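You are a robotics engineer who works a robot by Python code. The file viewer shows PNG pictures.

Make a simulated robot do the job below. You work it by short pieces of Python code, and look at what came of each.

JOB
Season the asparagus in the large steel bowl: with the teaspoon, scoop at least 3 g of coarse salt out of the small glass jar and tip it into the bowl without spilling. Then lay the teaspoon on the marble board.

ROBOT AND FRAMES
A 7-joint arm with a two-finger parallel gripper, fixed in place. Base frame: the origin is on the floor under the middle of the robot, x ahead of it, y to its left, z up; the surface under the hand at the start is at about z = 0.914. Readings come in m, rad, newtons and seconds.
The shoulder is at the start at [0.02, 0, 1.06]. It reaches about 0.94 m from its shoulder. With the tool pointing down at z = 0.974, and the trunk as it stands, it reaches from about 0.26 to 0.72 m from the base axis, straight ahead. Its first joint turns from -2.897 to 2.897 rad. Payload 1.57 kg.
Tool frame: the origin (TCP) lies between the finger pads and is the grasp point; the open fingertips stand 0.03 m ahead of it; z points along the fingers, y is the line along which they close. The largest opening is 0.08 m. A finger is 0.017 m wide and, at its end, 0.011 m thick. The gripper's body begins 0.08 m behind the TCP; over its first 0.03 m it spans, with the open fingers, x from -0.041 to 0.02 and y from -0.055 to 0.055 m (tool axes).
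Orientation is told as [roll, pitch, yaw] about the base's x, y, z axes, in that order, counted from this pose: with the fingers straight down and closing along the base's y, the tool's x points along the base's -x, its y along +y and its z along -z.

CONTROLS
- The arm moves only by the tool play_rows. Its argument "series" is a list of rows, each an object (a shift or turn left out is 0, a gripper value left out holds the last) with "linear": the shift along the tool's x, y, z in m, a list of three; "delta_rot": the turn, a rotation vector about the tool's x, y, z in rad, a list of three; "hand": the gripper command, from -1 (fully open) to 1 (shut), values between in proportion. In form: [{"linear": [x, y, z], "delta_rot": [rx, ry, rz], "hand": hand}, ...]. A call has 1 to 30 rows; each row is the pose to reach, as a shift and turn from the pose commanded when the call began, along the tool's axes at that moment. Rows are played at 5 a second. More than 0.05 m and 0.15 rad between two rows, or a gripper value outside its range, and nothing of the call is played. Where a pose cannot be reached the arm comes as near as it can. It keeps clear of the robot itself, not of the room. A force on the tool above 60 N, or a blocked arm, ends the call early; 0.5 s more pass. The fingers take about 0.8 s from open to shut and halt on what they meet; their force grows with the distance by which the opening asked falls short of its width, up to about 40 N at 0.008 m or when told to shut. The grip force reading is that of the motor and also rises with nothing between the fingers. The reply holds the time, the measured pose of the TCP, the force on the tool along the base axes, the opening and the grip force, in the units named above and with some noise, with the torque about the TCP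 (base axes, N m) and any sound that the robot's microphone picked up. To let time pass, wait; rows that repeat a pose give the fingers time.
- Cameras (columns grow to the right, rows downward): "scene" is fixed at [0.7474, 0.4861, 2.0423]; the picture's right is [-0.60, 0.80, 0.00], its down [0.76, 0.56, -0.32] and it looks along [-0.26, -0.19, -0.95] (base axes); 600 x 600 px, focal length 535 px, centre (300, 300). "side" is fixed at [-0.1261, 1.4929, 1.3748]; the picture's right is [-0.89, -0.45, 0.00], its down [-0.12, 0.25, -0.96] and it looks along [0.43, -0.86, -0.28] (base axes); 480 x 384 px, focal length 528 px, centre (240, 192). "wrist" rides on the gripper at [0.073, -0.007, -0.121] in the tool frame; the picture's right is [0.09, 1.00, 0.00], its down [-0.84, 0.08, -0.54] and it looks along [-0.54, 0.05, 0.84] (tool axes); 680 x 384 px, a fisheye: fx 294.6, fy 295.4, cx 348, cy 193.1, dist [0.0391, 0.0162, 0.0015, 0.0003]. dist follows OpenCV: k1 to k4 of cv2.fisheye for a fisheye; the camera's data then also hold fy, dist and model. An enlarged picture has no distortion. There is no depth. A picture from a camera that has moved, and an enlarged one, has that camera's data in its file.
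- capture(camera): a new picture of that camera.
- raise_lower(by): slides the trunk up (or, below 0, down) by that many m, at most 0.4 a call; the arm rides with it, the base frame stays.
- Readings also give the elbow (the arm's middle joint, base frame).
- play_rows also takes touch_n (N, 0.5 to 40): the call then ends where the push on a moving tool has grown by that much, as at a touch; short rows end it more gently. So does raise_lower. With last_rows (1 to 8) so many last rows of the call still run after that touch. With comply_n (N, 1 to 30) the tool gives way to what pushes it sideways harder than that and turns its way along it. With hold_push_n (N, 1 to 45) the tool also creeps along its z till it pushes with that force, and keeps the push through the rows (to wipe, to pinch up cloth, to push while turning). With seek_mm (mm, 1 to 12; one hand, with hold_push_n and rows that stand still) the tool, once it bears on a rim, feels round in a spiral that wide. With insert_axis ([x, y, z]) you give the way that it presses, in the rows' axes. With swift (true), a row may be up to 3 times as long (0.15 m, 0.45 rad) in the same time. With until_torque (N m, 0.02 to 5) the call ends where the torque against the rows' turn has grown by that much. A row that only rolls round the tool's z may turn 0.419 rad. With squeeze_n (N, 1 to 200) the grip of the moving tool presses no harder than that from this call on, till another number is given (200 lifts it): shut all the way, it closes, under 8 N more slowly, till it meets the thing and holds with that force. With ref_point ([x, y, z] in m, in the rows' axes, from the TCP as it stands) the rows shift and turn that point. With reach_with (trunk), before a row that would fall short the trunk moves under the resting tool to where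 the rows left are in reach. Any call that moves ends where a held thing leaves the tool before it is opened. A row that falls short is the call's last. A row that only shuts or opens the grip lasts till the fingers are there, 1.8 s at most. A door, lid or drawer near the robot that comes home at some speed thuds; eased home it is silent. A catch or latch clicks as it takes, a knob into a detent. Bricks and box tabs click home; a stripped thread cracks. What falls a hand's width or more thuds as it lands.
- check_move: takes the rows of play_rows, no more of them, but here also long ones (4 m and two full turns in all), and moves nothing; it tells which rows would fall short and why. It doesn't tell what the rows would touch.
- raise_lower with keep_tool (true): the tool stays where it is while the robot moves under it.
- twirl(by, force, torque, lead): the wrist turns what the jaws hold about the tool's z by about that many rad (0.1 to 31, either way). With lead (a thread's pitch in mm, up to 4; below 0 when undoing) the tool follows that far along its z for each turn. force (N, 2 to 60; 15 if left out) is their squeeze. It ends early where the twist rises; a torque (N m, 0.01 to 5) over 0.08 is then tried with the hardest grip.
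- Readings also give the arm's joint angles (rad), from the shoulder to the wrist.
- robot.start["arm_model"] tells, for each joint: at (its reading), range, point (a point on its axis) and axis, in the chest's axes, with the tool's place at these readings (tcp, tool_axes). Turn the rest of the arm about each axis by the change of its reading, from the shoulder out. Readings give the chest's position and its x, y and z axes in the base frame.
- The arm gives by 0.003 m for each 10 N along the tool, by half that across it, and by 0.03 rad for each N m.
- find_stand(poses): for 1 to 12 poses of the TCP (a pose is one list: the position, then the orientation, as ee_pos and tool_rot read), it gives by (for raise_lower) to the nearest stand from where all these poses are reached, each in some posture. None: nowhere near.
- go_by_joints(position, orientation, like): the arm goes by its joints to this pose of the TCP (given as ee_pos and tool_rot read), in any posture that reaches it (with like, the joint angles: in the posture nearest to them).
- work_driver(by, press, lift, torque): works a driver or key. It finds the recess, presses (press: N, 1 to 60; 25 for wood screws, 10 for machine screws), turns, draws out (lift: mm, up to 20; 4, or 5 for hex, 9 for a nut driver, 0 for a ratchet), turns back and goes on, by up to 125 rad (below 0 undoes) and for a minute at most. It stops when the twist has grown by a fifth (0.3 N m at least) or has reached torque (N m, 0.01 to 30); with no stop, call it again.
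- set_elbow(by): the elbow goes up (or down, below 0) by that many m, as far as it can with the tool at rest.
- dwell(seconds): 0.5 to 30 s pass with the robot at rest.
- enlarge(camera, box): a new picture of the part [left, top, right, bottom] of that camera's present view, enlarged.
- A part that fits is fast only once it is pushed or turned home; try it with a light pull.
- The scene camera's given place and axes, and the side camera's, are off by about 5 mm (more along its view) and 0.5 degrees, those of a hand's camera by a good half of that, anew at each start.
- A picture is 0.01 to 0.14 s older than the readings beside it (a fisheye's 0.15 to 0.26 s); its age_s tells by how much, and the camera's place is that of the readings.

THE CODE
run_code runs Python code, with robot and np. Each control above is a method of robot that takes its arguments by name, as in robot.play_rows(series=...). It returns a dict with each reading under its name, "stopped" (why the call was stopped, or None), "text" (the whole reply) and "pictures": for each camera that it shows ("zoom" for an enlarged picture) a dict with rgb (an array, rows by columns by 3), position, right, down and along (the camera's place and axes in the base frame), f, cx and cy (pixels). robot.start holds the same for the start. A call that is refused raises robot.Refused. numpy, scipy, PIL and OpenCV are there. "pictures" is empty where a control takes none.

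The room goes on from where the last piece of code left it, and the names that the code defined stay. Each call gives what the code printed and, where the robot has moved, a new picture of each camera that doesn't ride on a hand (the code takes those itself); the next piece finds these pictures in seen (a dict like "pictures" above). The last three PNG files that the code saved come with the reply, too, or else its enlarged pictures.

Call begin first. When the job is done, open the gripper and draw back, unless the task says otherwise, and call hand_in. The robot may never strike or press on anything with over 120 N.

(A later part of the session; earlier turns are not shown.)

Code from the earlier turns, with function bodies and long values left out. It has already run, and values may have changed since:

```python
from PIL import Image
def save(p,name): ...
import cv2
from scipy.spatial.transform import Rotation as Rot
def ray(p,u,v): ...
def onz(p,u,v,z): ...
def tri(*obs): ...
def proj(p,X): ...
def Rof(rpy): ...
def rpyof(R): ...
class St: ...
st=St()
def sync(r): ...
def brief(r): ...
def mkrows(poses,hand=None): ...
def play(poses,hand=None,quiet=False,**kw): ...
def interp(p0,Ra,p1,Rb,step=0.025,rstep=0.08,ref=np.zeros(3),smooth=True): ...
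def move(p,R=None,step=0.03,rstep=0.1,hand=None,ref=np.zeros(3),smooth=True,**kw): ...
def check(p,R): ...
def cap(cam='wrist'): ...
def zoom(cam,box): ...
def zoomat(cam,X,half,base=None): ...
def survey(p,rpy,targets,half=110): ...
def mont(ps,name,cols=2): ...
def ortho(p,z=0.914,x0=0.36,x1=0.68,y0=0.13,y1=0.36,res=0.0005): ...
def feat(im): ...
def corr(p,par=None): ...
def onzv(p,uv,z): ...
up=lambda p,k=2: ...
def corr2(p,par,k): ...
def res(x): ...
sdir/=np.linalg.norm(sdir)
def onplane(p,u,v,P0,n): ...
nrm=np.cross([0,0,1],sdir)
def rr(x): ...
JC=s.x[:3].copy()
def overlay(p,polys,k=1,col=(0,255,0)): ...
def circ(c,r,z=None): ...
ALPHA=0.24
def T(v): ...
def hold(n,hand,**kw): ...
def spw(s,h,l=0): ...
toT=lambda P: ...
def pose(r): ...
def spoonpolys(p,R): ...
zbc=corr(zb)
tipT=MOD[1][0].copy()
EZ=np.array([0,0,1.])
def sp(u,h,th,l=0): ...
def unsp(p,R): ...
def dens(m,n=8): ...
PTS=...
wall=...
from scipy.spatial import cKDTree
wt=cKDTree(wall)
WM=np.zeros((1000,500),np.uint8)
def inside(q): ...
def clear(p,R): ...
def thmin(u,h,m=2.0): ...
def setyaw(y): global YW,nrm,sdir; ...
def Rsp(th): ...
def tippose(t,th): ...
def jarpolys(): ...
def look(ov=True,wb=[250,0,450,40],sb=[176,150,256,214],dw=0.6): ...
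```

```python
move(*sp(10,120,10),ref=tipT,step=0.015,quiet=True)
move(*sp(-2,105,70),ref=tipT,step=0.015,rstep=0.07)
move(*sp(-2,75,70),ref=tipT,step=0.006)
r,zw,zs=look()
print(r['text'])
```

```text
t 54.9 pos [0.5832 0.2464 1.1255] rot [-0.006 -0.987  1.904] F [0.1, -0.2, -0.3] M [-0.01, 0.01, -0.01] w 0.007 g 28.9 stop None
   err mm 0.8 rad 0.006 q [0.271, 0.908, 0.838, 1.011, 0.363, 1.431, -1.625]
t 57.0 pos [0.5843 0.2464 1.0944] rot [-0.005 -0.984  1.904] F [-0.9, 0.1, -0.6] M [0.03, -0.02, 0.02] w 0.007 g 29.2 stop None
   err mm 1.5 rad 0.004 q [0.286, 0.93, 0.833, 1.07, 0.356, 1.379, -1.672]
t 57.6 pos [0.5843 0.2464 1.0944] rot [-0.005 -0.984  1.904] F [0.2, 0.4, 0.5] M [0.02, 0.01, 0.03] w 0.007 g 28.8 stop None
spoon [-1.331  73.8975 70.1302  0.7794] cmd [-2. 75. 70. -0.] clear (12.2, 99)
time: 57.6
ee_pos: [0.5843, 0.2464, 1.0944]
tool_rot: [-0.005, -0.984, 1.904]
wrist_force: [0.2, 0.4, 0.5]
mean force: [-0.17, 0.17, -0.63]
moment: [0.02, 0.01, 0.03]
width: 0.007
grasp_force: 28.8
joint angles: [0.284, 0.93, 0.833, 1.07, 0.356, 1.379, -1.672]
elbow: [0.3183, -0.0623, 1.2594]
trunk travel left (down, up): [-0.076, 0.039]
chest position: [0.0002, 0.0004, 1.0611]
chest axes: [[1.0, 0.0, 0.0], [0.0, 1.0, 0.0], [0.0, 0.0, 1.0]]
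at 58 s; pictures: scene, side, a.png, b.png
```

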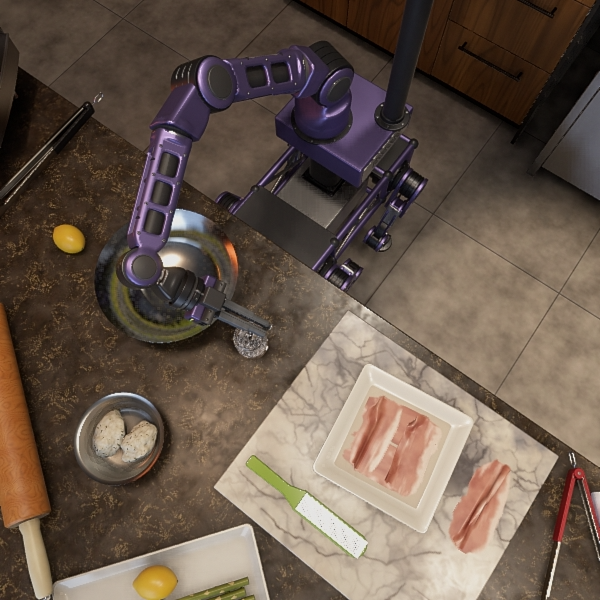

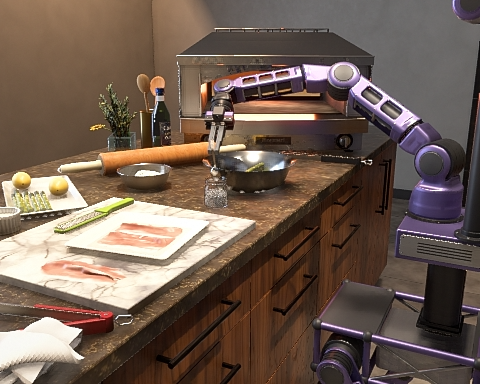

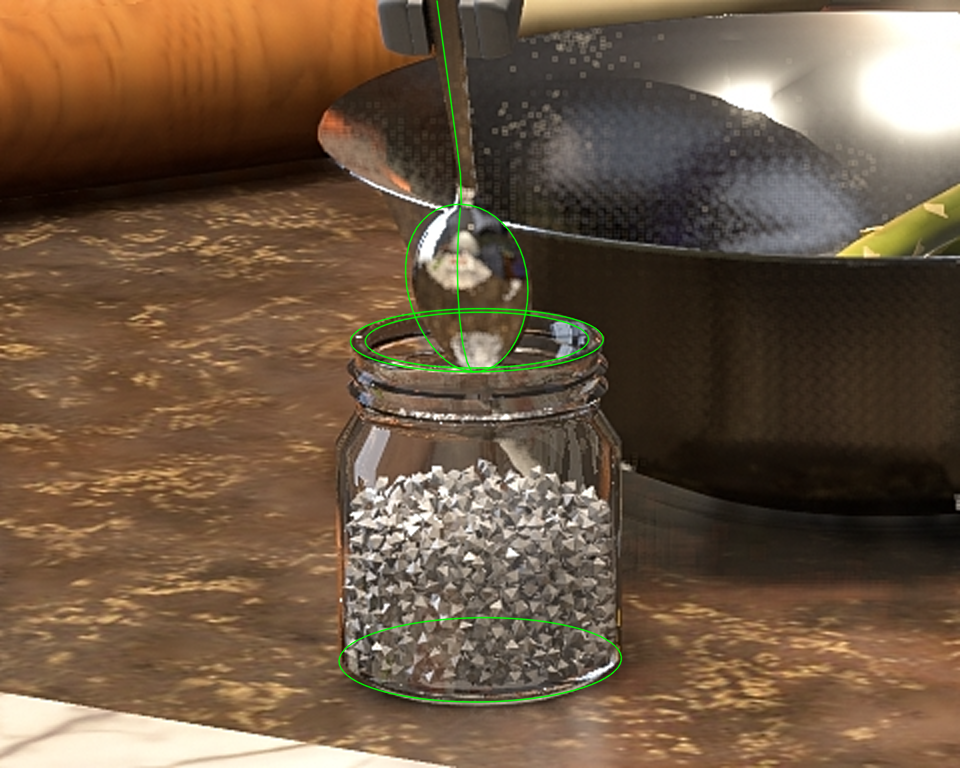

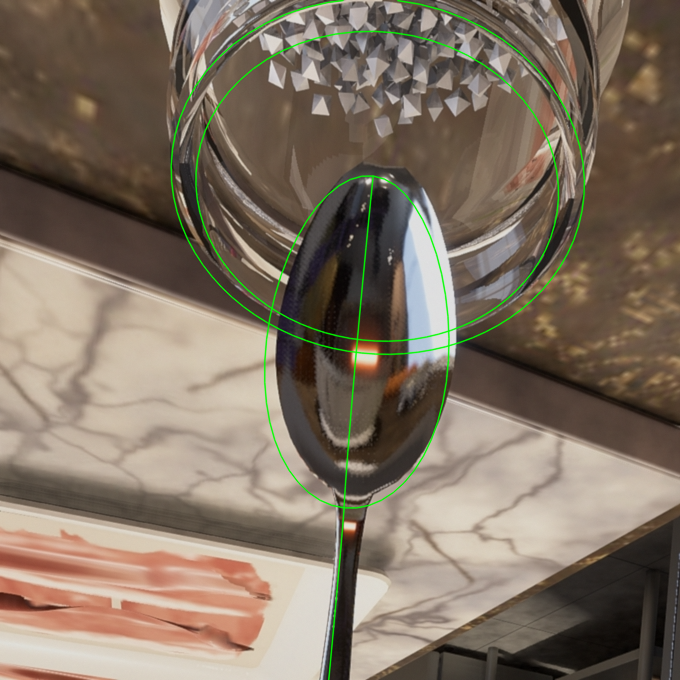

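```python
def spath(way,step=1.5,dth=1.0):
    cur=unsp(st.p,st.R)[:3]; W=np.array([cur]+[list(w) for w in way],float)
    seg=np.maximum(np.linalg.norm(np.diff(W[:,:2],axis=0),axis=1)/step,np.abs(np.diff(W[:,2]))/dth)
    c=np.concatenate([[0],np.cumsum(seg)]); n=max(1,int(np.ceil(c[-1])))
    s=np.linspace(0,c[-1],n+1)[1:]
    return [sp(*[np.interp(x,c,W[:,k]) for k in range(3)]) for x in s]
play(spath([(-2,50,70)],step=4))
P=spath([(-1,44,68),(3,37,63),(9,30,59)]); print(len(P),min(clear(*p)[0] for p in P))
play(P,touch_n=5)
r,zw,zs=look(); print(r.get('mean force'))
```

```text
t 59.4 pos [0.5845 0.245  1.0721] rot [-0.005 -0.984  1.905] F [0.6, 0.1, 0.0] M [0.02, 0.0, 0.03] w 0.007 g 28.8 stop None
   err mm 2.8 rad 0.004 q [0.291, 0.951, 0.827, 1.108, 0.351, 1.339, -1.707]
16 4.9
t 62.9 pos [0.5816 0.256  1.0452] rot [-0.002 -0.797  1.903] F [0.0, 0.1, -0.2] M [0.02, 0.02, 0.0] w 0.007 g 29.2 stop None
   err mm 1.0 rad 0.008 q [0.209, 0.906, 0.75, 1.126, 0.239, 1.286, -1.656]
t 63.5 pos [0.5816 0.2557 1.0451] rot [ 0.    -0.797  1.903] F [0.1, 1.3, -0.6] M [-0.01, 0.01, 0.0] w 0.007 g 29.8 stop None
spoon [ 8.4996 29.6154 59.4159  1.0485] cmd [ 9. 30. 59. -0.] clear (5.2, 16.6)
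[0.44, 0.09, 0.9]
at 64 s; pictures: scene, side, a.png, b.png
```

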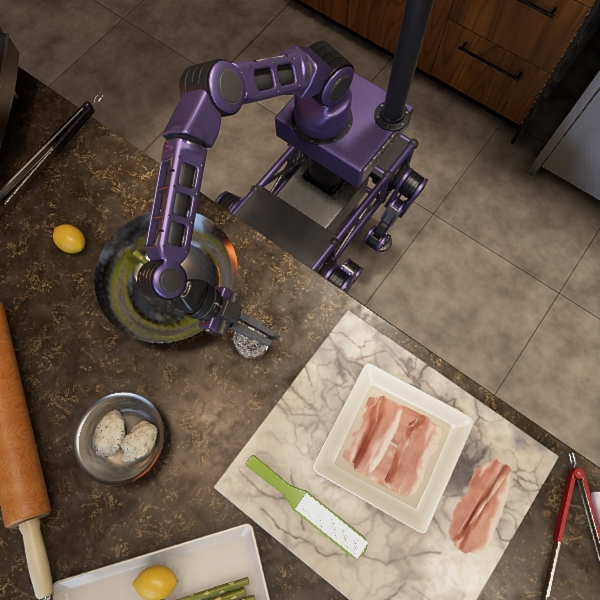

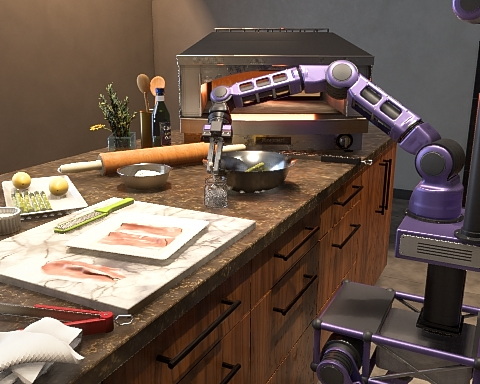

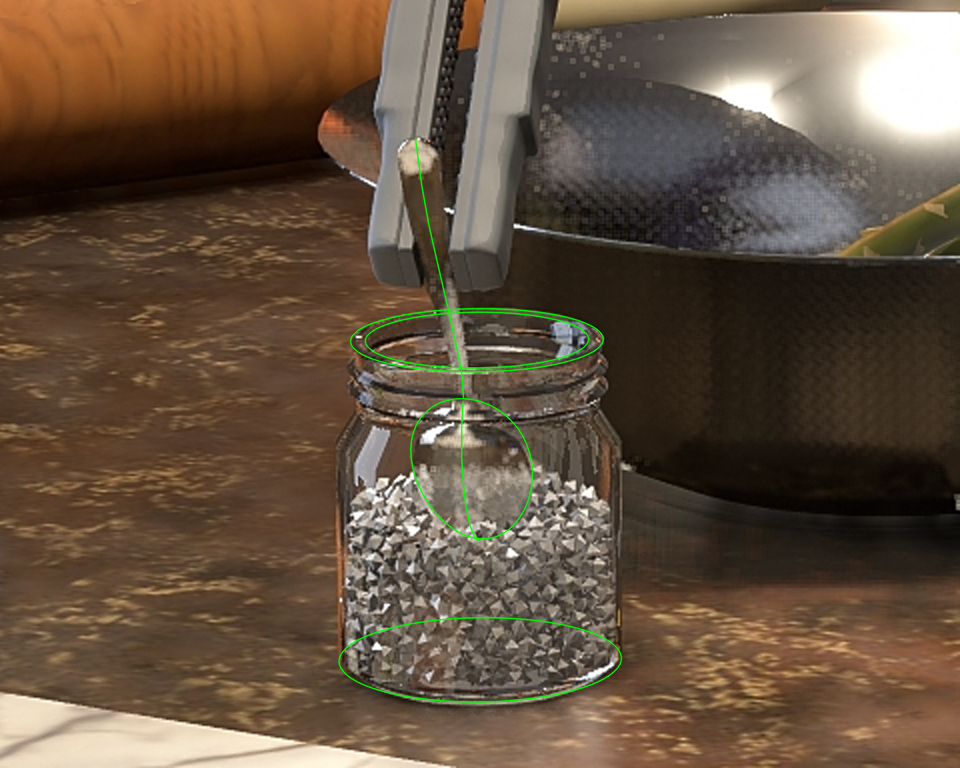

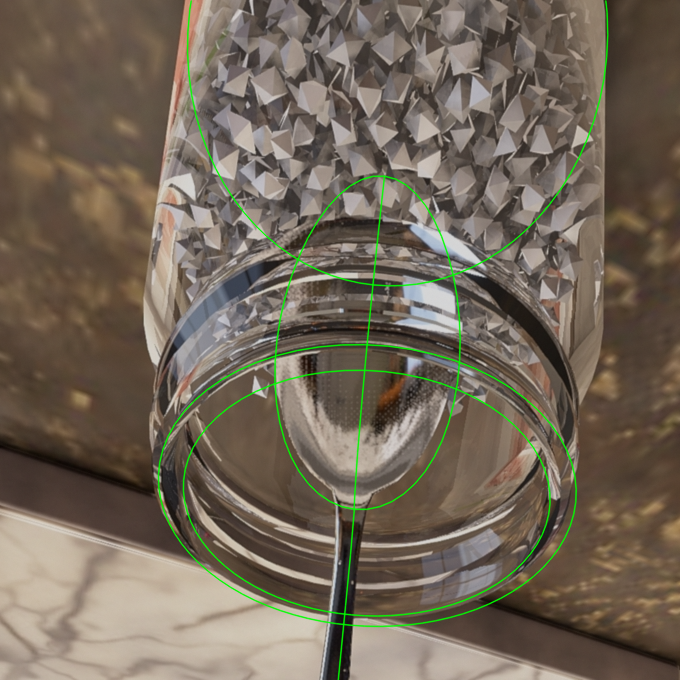

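```python
P=spath([(15,25,56.5),(21,22,54.5),(26,21.5,52.5)],step=1.2); print(len(P),min(clear(*p)[0] for p in P),min(clear(*p)[1] for p in P))
play(P,touch_n=5)
r,zw,zs=look(); print(r.get('mean force'))
```

```text
17 3.2 5.3
t 70.1 pos [0.5826 0.2508 1.0322] rot [ 0.004 -0.68   1.9  ] F [-0.2, 1.1, 1.4] M [0.05, 0.05, -0.01] w 0.007 g 29.0 stop None
   err mm 0.7 rad 0.005 q [0.169, 0.881, 0.7, 1.131, 0.168, 1.276, -1.627]
t 70.8 pos [0.5827 0.2506 1.0324] rot [ 0.002 -0.68   1.902] F [-0.8, 0.2, -0.2] M [0.02, 0.02, -0.01] w 0.007 g 28.8 stop None
spoon [25.2786 21.8711 52.7122  0.3377] cmd [26.  21.5 52.5  0. ] clear (3.5, 6.0)
[-0.45, 0.68, 0.17]
at 71 s; pictures: scene, side, a.png, b.png
```

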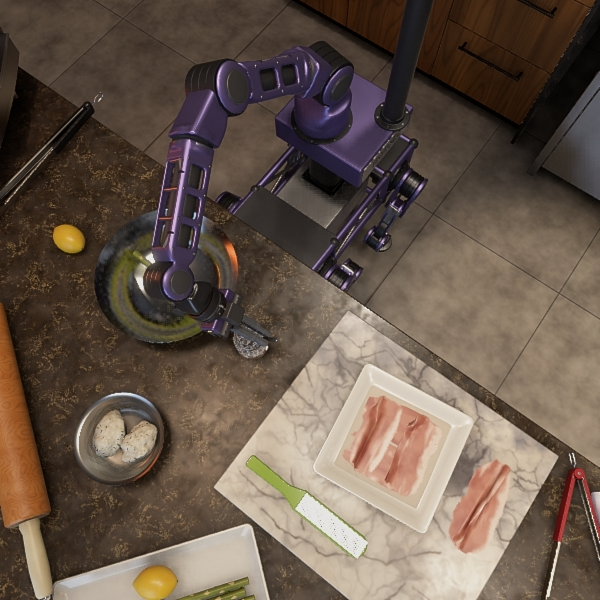

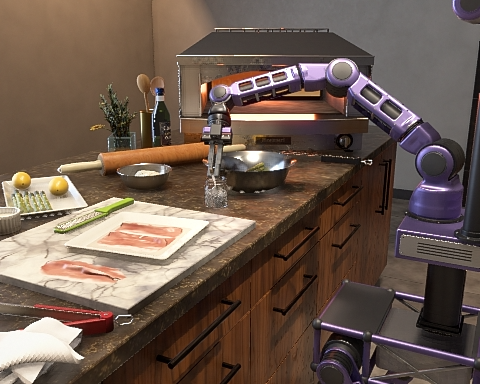

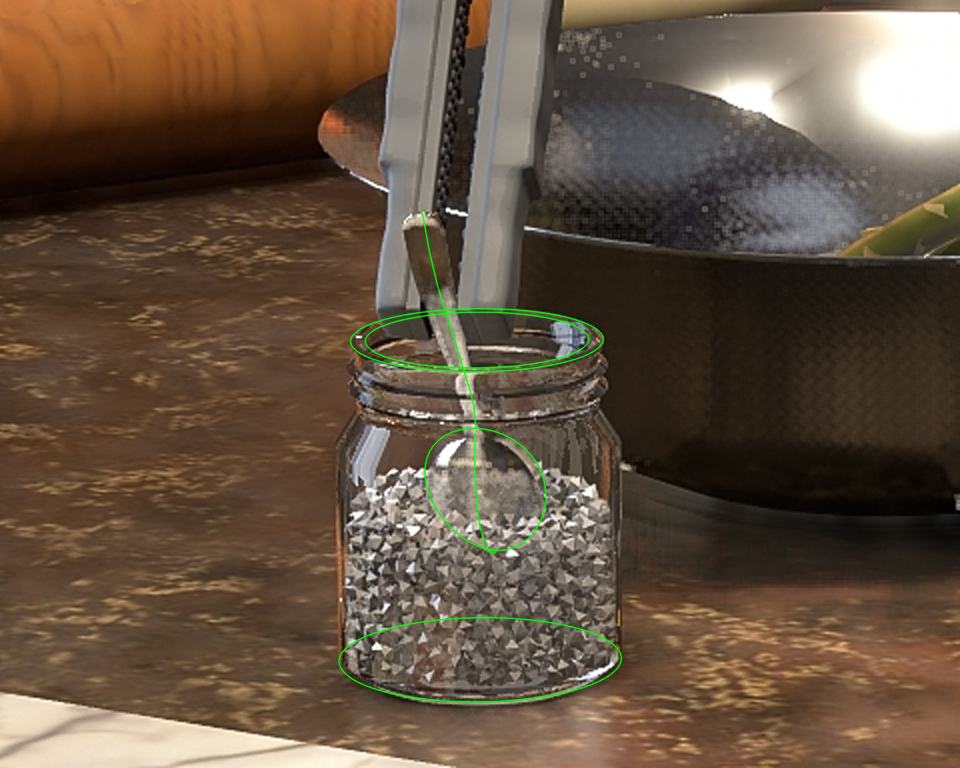

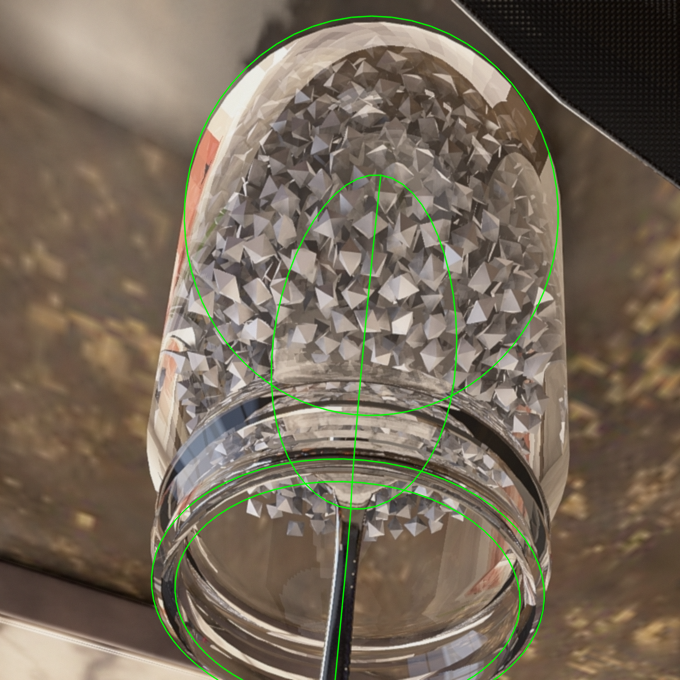

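```python
P=spath([(28,26,48.5),(28.3,32,44.5),(28.3,40,39),(28.3,46,34.3),(28,52,29.5)],step=1.2); print(len(P),min(clear(*p)[0] for p in P),min(clear(*p)[1] for p in P))
play(P,touch_n=5)
r,zw,zs=look(); print(r.get('mean force'))
```

```text
26 2.4 3.0
t 79.5 pos [0.5733 0.2787 1.0347] rot [-0.006 -0.282  1.904] F [1.1, 0.1, 0.0] M [0.01, 0.01, -0.02] w 0.007 g 29.1 stop None
   err mm 2.2 rad 0.009 q [-0.087, 0.778, 0.536, 1.103, -0.093, 1.288, -1.401]
t 80.1 pos [0.5733 0.2786 1.0347] rot [-0.004 -0.282  1.904] F [0.7, 0.2, -0.2] M [-0.01, 0.02, 0.0] w 0.007 g 29.1 stop None
spoon [29.3941 50.3614 29.9085  0.9943] cmd [28.  52.  29.5  0. ] clear (1.9, 1.9)
[0.02, -0.37, -0.03]
at 80 s; pictures: scene, side, a.png, b.png
```

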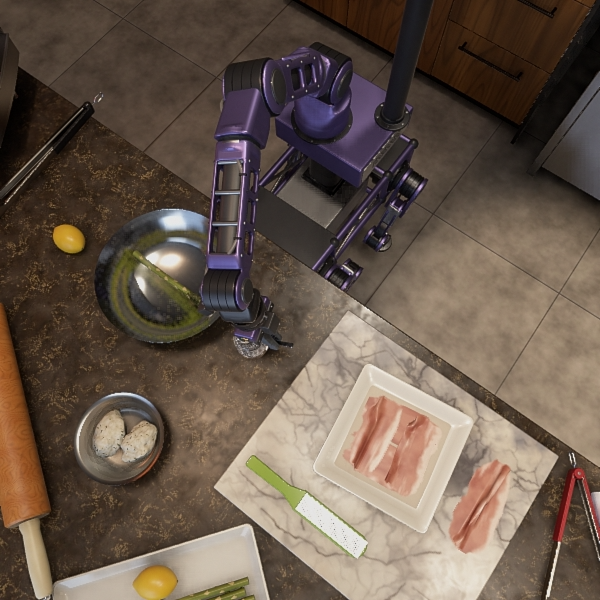

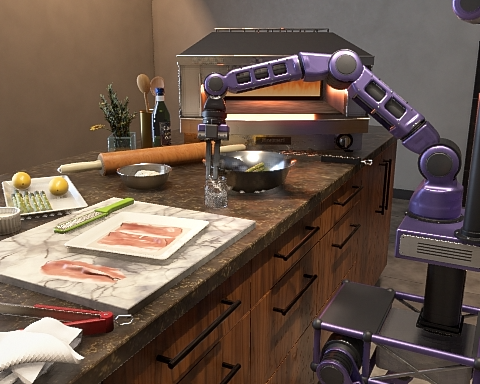

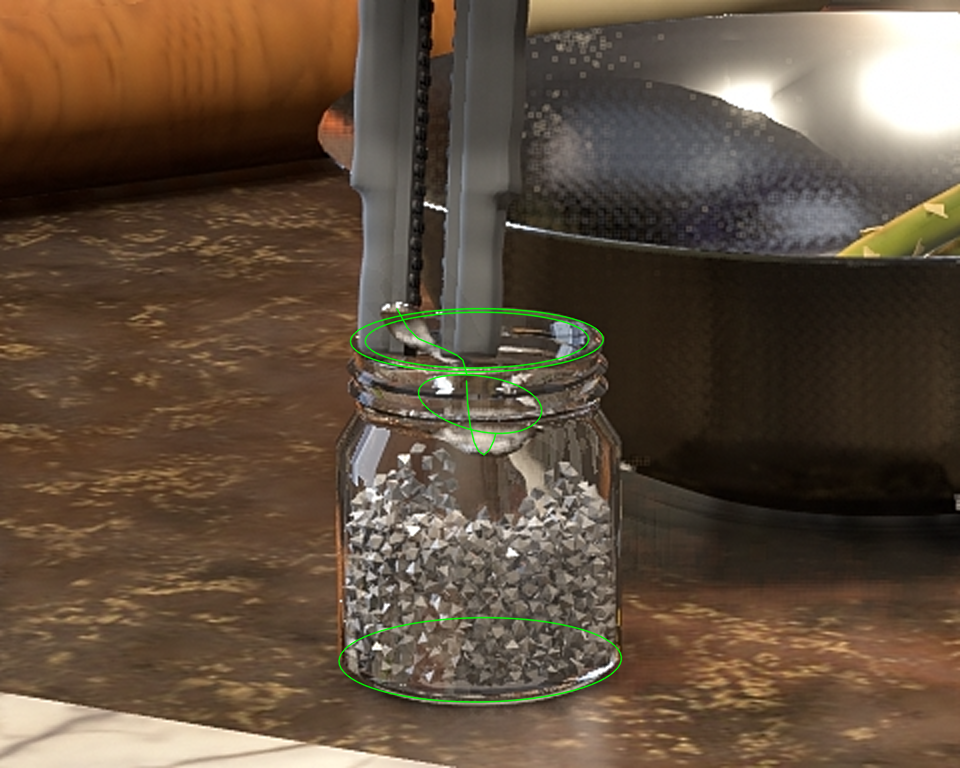

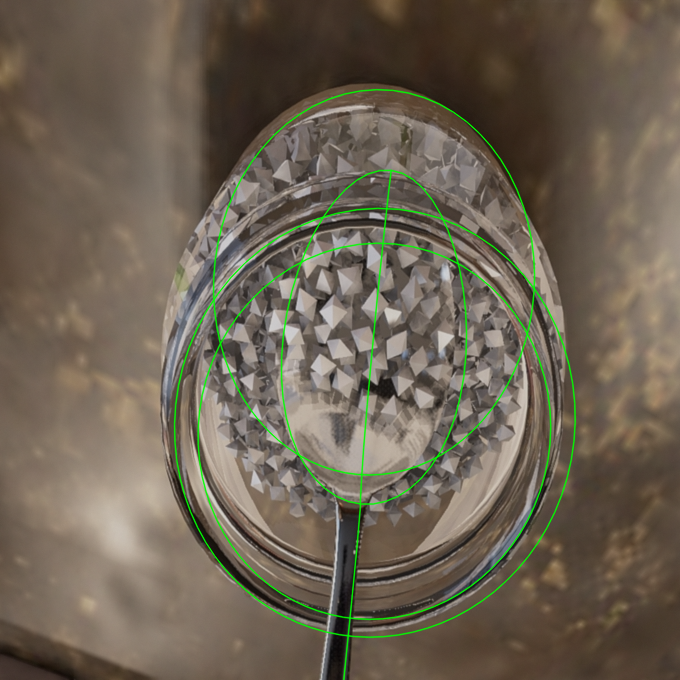

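```python
P=spath([(25,57,26.5),(22.8,62,22),(22.3,68,16),(22.3,74,10),(22.3,80,4),(22.3,86,-2),(22.3,92,-6)],step=1.3,dth=1.3); print(len(P),min(clear(*p)[0] for p in P),min(clear(*p)[1] for p in P))
play(P[:16],touch_n=5); print(unsp(*pose(st.last)),clear(*pose(st.last)))
if not st.last['stopped']: play(P[16:],touch_n=5)
r,zw,zs=look(ov=False,wb=[290,0,420,20]); print(r.get('mean force'))
zt=zoom('scene',[201,290,301,390]); save(zt,'c.png')
```

```text
32 2.7 3.9
t 83.8 pos [0.5663 0.3012 1.0284] rot [-0.002  0.015  1.903] F [-0.6, 0.0, -0.2] M [0.02, -0.02, -0.02] w 0.007 g 28.9 stop None
   err mm 1.3 rad 0.005 q [-0.305, 0.791, 0.407, 1.033, -0.307, 1.372, -1.241]
[22.7506 71.0675 12.8915  1.5562] (2.9, 3.7)
t 87.5 pos [0.5633 0.3082 1.0136] rot [-0.004  0.341  1.902] F [-1.2, 0.6, -0.5] M [0.02, 0.01, -0.01] w 0.007 g 29.5 stop None
   err mm 2.2 rad 0.006 q [-0.506, 0.859, 0.272, 0.958, -0.524, 1.487, -1.119]
t 88.1 pos [0.5635 0.3083 1.0135] rot [-0.004  0.341  1.902] F [-0.1, 0.5, 0.0] M [0.02, 0.0, 0.0] w 0.007 g 29.0 stop None
spoon [23.8025 90.0799 -5.7869  1.2101] cmd [22.3 92.  -6.  -0. ] clear (5.5, 7.9)
[0.12, -0.14, -0.28]
at 88 s; pictures: scene, side, a.png, b.png, c.png
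```

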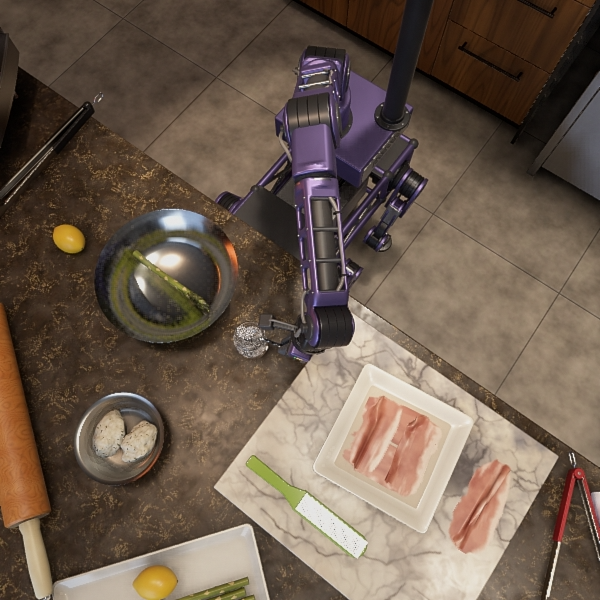

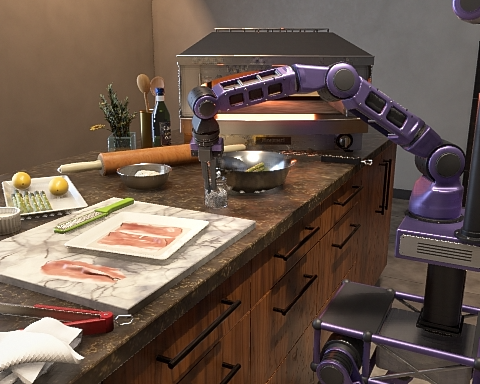

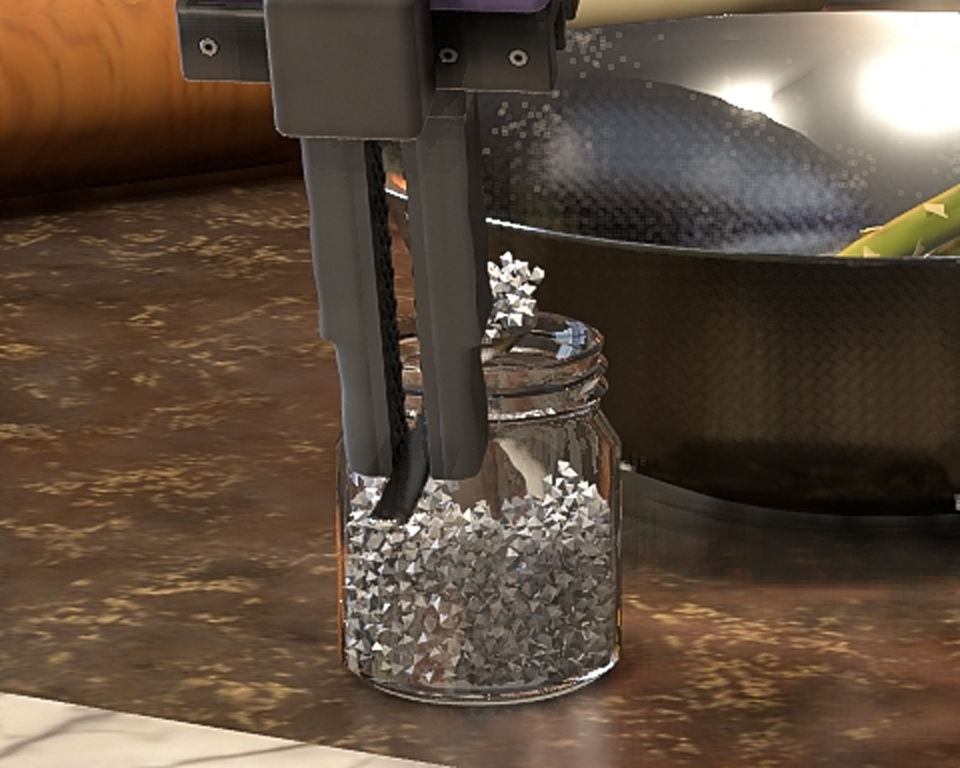

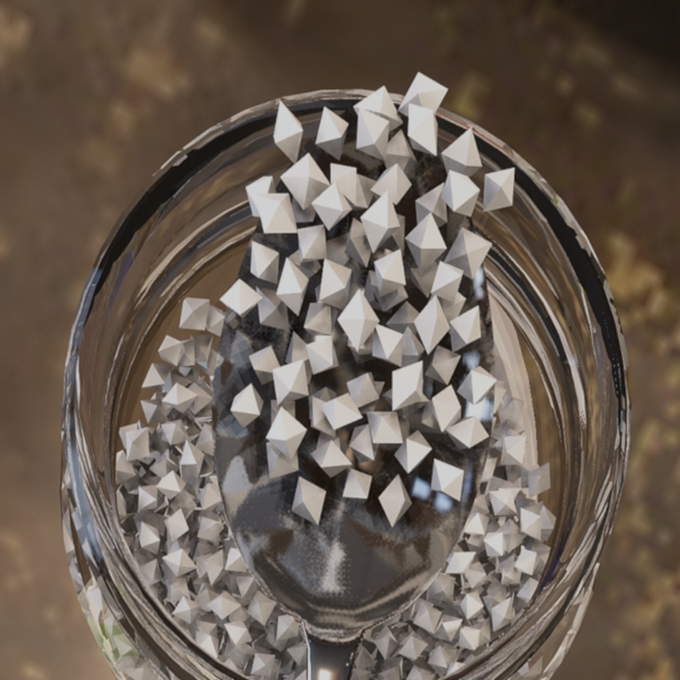

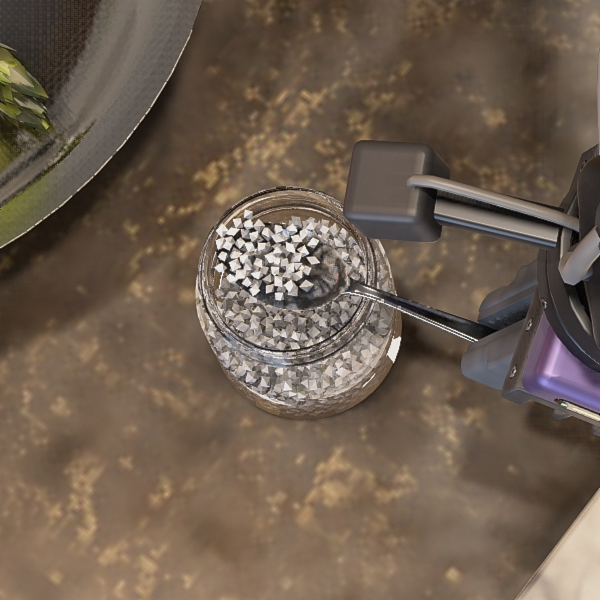

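```python
load1=zw
def tipnow(): return st.p+st.R@tipT
def glide(t,th,n=30,**kw):
    p1,R1=tippose(t,th); a=tipnow(); rv=Rot.from_matrix(st.R.T@R1).as_rotvec(); out=[]
    for i in range(1,n+1):
        s=i/n; s=s*s*(3-2*s); R=st.R@Rot.from_rotvec(rv*s).as_matrix(); out.append((a+(np.array(t)-a)*s-R@tipT,R))
    return play(out,**kw)
t=tipnow(); print(t)
print(robot.check_move(series=mkrows([tippose([t[0],t[1],1.045],-6),tippose([0.595,0.085,1.045],-6),tippose([0.595,0.0,1.04],-3)]))['text'])
glide([t[0],t[1],1.045],-6,n=22)
za=zoom('wrist',[290,0,420,20])
glide([0.595,0.085,1.045],-6,n=30)
zb2=zoom('wrist',[290,0,420,20])
mont([za,zb2],'a.png')
zt=zoom('scene',[150,250,300,400]); save(zt,'b.png')
zs=zoom('side',[185,135,295,223]); Image.fromarray(up(zs)).save('c.png')
```

```text
[0.597  0.2078 1.006 ]
every row is in reach
t 92.6 pos [0.5649 0.309  1.053 ] rot [-0.004  0.341  1.902] F [-0.3, 0.2, 0.5] M [0.02, 0.02, -0.02] w 0.007 g 29.0 stop None
   err mm 2.9 rad 0.006 q [-0.513, 0.845, 0.274, 0.873, -0.518, 1.578, -1.159]
t 98.7 pos [0.5613 0.1864 1.0522] rot [-0.005  0.339  1.901] F [0.7, 0.0, -0.6] M [0.02, 0.02, -0.01] w 0.007 g 29.2 stop None
   err mm 2.1 rad 0.008 q [-0.298, 0.609, 0.262, 1.286, -0.496, 1.354, -1.251]
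at 99 s; pictures: scene, side, a.png, b.png, c.png
```

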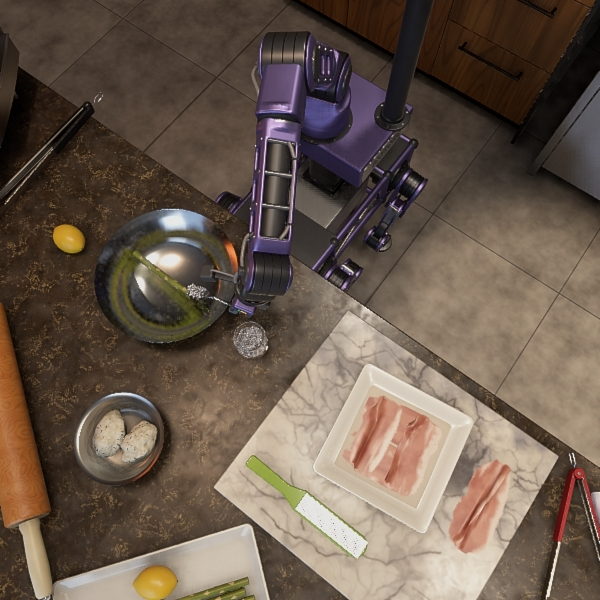

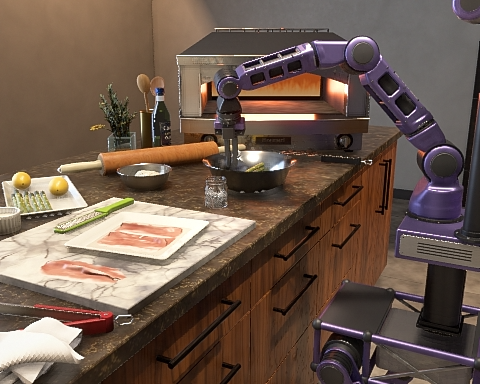

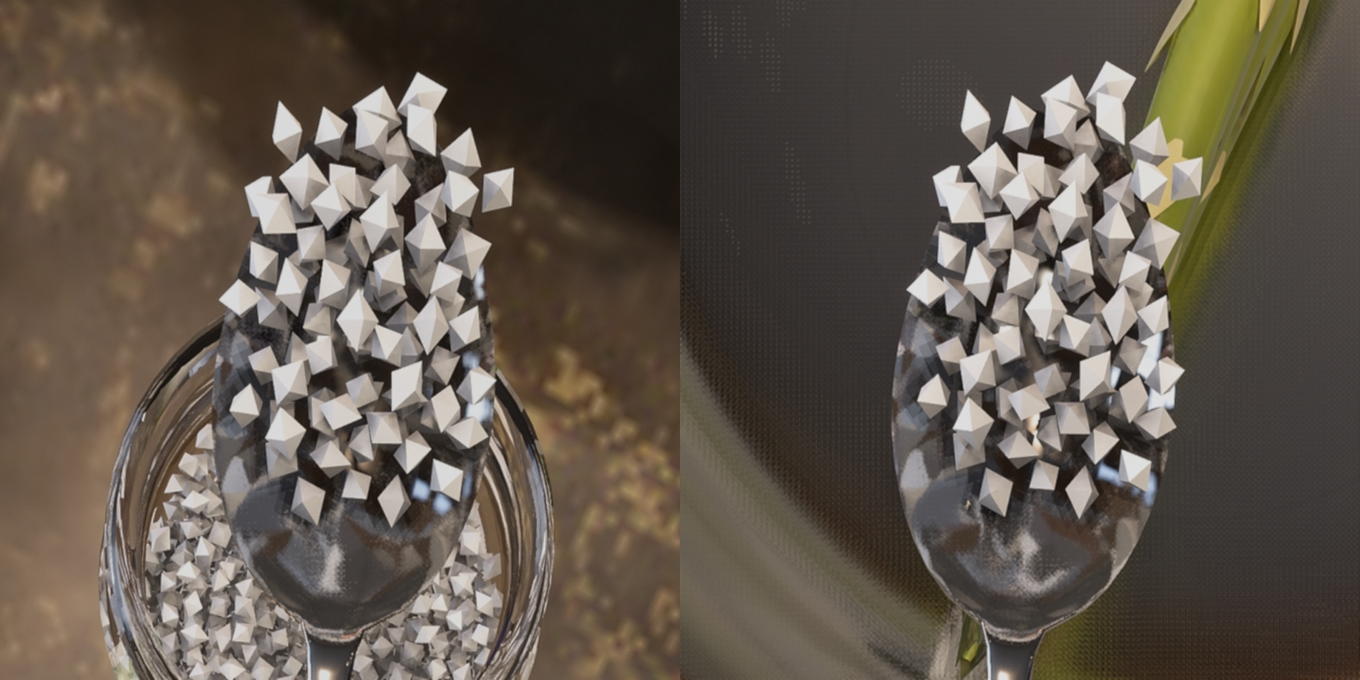

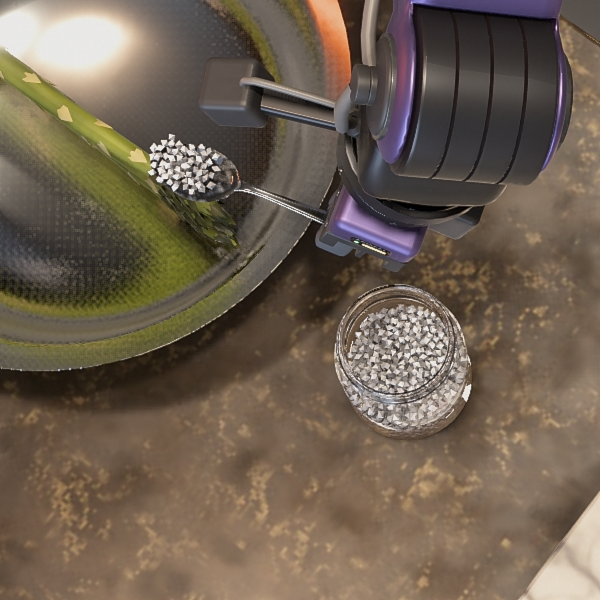

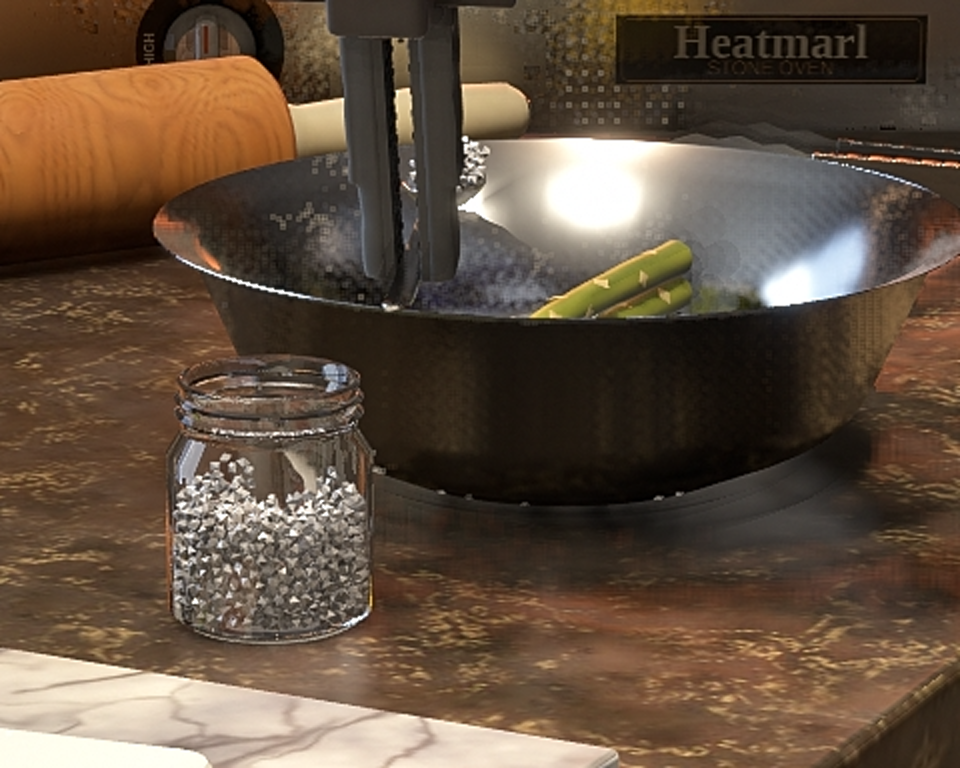

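```python
glide([0.592,0.005,1.042],-4,n=20)
w=cap(); zw=zoom('wrist',[200,0,500,100]); save(zw,'a.png')
for z in (0.94,0.96,0.98):
    pts=np.array([onz(zbc,u,v,z) for u,v in [(185,217),(210,236),(273,279),(305,313),(374,353),(465,440)]])
    print(z,pts[:,:2].round(3).tolist(),proj(corr(zw),pts).round(0).tolist())
```

```text
t 103.0 pos [0.559  0.1054 1.0543] rot [-0.003  0.311  1.9  ] F [-1.0, 0.0, -0.4] M [0.04, -0.02, 0.02] w 0.007 g 28.7 stop None
   err mm 2.0 rad 0.003 q [-0.143, 0.506, 0.251, 1.442, -0.454, 1.248, -1.382]
0.94 [[0.585, -0.111], [0.585, -0.091], [0.583, -0.042], [0.588, -0.012], [0.583, 0.037], [0.593, 0.114]] [[496.0, 14.0], [470.0, 75.0], [417.0, 215.0], [374.0, 285.0], [337.0, 408.0], [251.0, 562.0]]
0.96 [[0.588, -0.1], [0.588, -0.08], [0.586, -0.032], [0.591, -0.003], [0.586, 0.045], [0.595, 0.121]] [[492.0, -6.0], [464.0, 61.0], [407.0, 210.0], [362.0, 285.0], [323.0, 416.0], [233.0, 578.0]]
0.98 [[0.591, -0.09], [0.591, -0.07], [0.59, -0.023], [0.594, 0.006], [0.589, 0.053], [0.598, 0.127]] [[487.0, -30.0], [457.0, 43.0], [396.0, 205.0], [348.0, 286.0], [307.0, 426.0], [212.0, 598.0]]
at 103 s; pictures: scene, side, a.png
```

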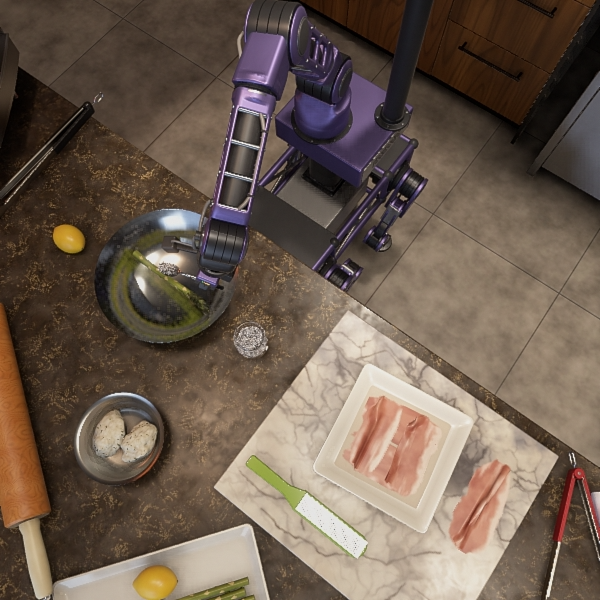

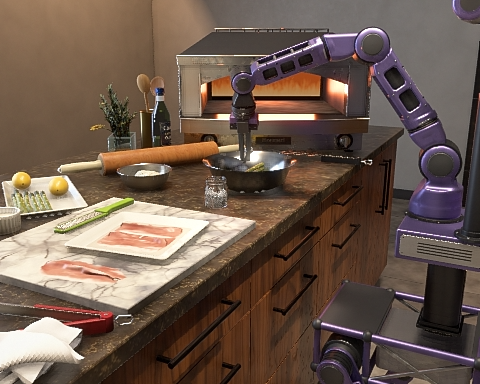

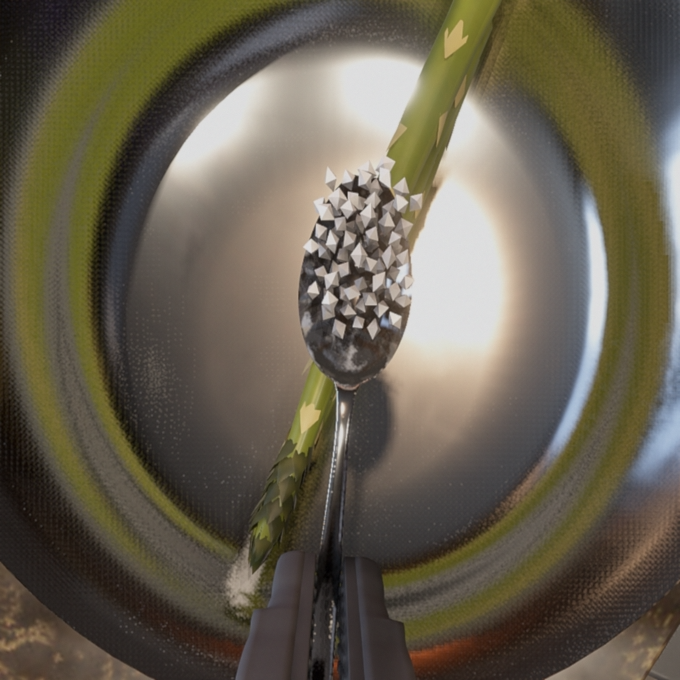

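```python
print(robot.check_move(series=mkrows([tippose([0.590,0.005,1.002],15),tippose([0.589,0.005,0.998],50),tippose([0.589,0.005,0.998],85)]))['text'])
glide([0.590,0.005,1.003],15,n=20)
glide([0.589,0.005,0.998],55,n=25)
za=zoom('wrist',[230,0,470,60])
glide([0.589,0.005,0.998],82,n=18)
r=robot.dwell(seconds=1.0)
zb2=zoom('wrist',[230,0,470,60])
mont([za,zb2],'a.png')
zt=zoom('scene',[85,195,245,355]); save(zt,'b.png')
```

```text
every row is in reach
t 107.1 pos [0.5606 0.0943 1.05  ] rot [ 0.    -0.022  1.902] F [0.2, 0.2, 0.1] M [0.05, 0.0, 0.0] w 0.007 g 29.4 stop None
   err mm 3.3 rad 0.002 q [0.068, 0.527, 0.346, 1.405, -0.159, 1.241, -1.616]
t 112.3 pos [0.5765 0.0465 1.0961] rot [ 0.006 -0.721  1.897] F [0.1, -0.2, -0.3] M [0.0, -0.02, 0.03] w 0.007 g 29.3 stop None
   err mm 1.9 rad 0.005 q [0.424, 0.759, 0.517, 1.091, 0.332, 1.613, -1.916]
t 116.2 pos [0.5905 0.0001 1.1044] rot [-0.008 -1.192  1.907] F [1.1, 0.3, 0.5] M [-0.01, 0.0, -0.03] w 0.007 g 29.0 stop None
   err mm 1.3 rad 0.003 q [0.532, 1.047, 0.62, 0.806, 0.569, 1.892, -1.897]
at 117 s; pictures: scene, side, a.png, b.png
```

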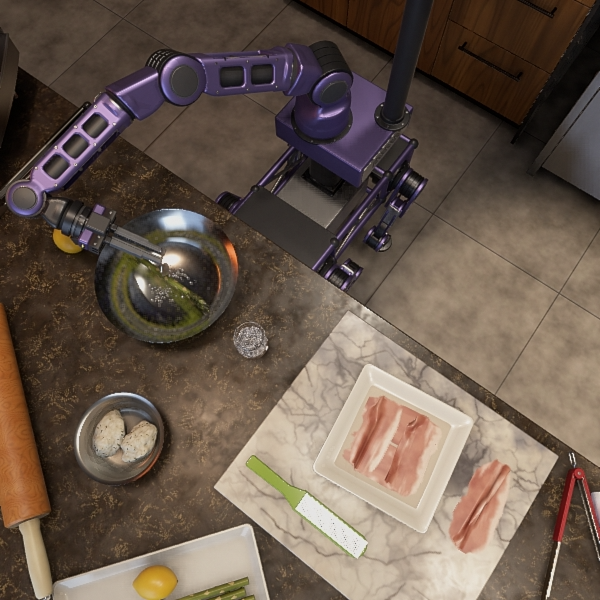

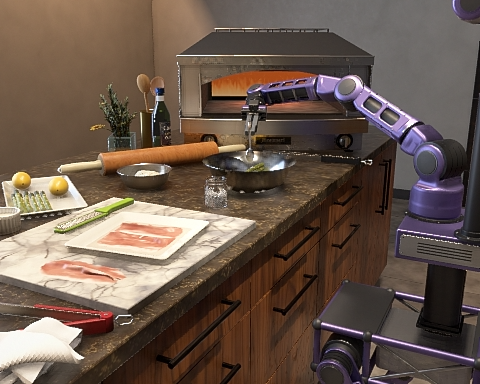

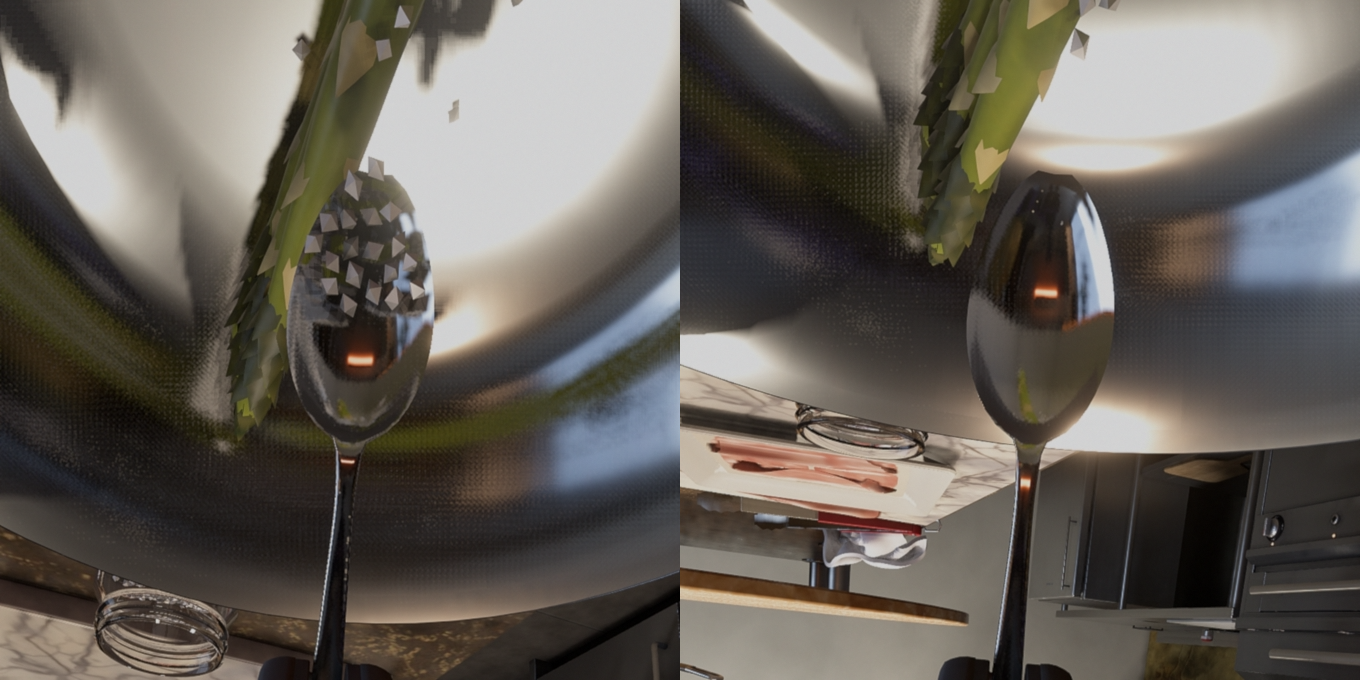

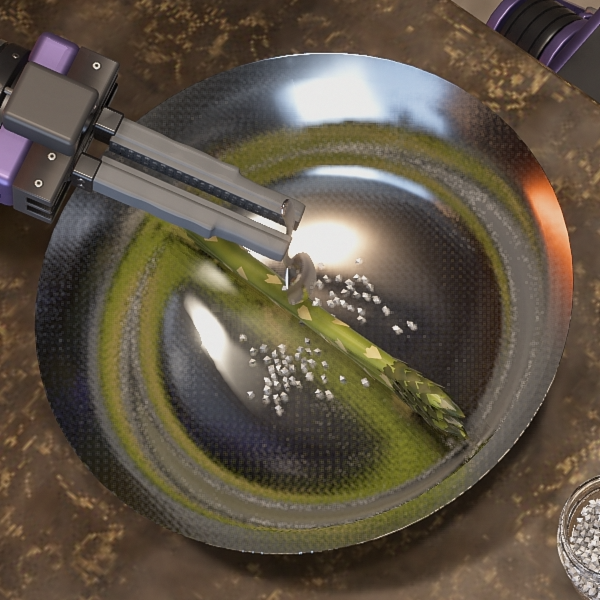

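```python
glide([0.589,0.03,1.05],20,n=20)
glide([0.595,0.075,1.05],0,n=12)
w=cap(); zw=zoomat('wrist',[0.59,0.0,0.92],70,w); 
zt=zoom('scene',[118,235,218,335])
Image.fromarray(up(zt)).save('a.png'); Image.fromarray(up(zw)).save('b.png')
ztc=corr(zt); print('scene mm/px',np.linalg.norm(onz(ztc,300,300,0.92)-onz(ztc,301,300,0.92))*1e3)
l=corr(load1); print('load mm/px',np.linalg.norm(onz(l,350,400,1.005)-onz(l,351,400,1.005))*1e3)
```

```text
t 121.5 pos [0.56   0.1161 1.1039] rot [ 0.    -0.114  1.9  ] F [0.8, -0.4, -0.8] M [0.05, 0.03, 0.02] w 0.007 g 29.5 stop None
   err mm 2.3 rad 0.005 q [0.087, 0.531, 0.401, 1.255, -0.086, 1.401, -1.621]
t 124.1 pos [0.5614 0.1732 1.0696] rot [0.    0.236 1.901] F [0.0, -0.2, -0.6] M [0.05, 0.01, -0.04] w 0.007 g 29.0 stop None
   err mm 2.2 rad 0.004 q [-0.209, 0.579, 0.309, 1.272, -0.41, 1.365, -1.332]
scene mm/px 0.37475278153564534
load mm/px 0.09917257054635062
at 124 s; pictures: scene, side, a.png, b.png
```

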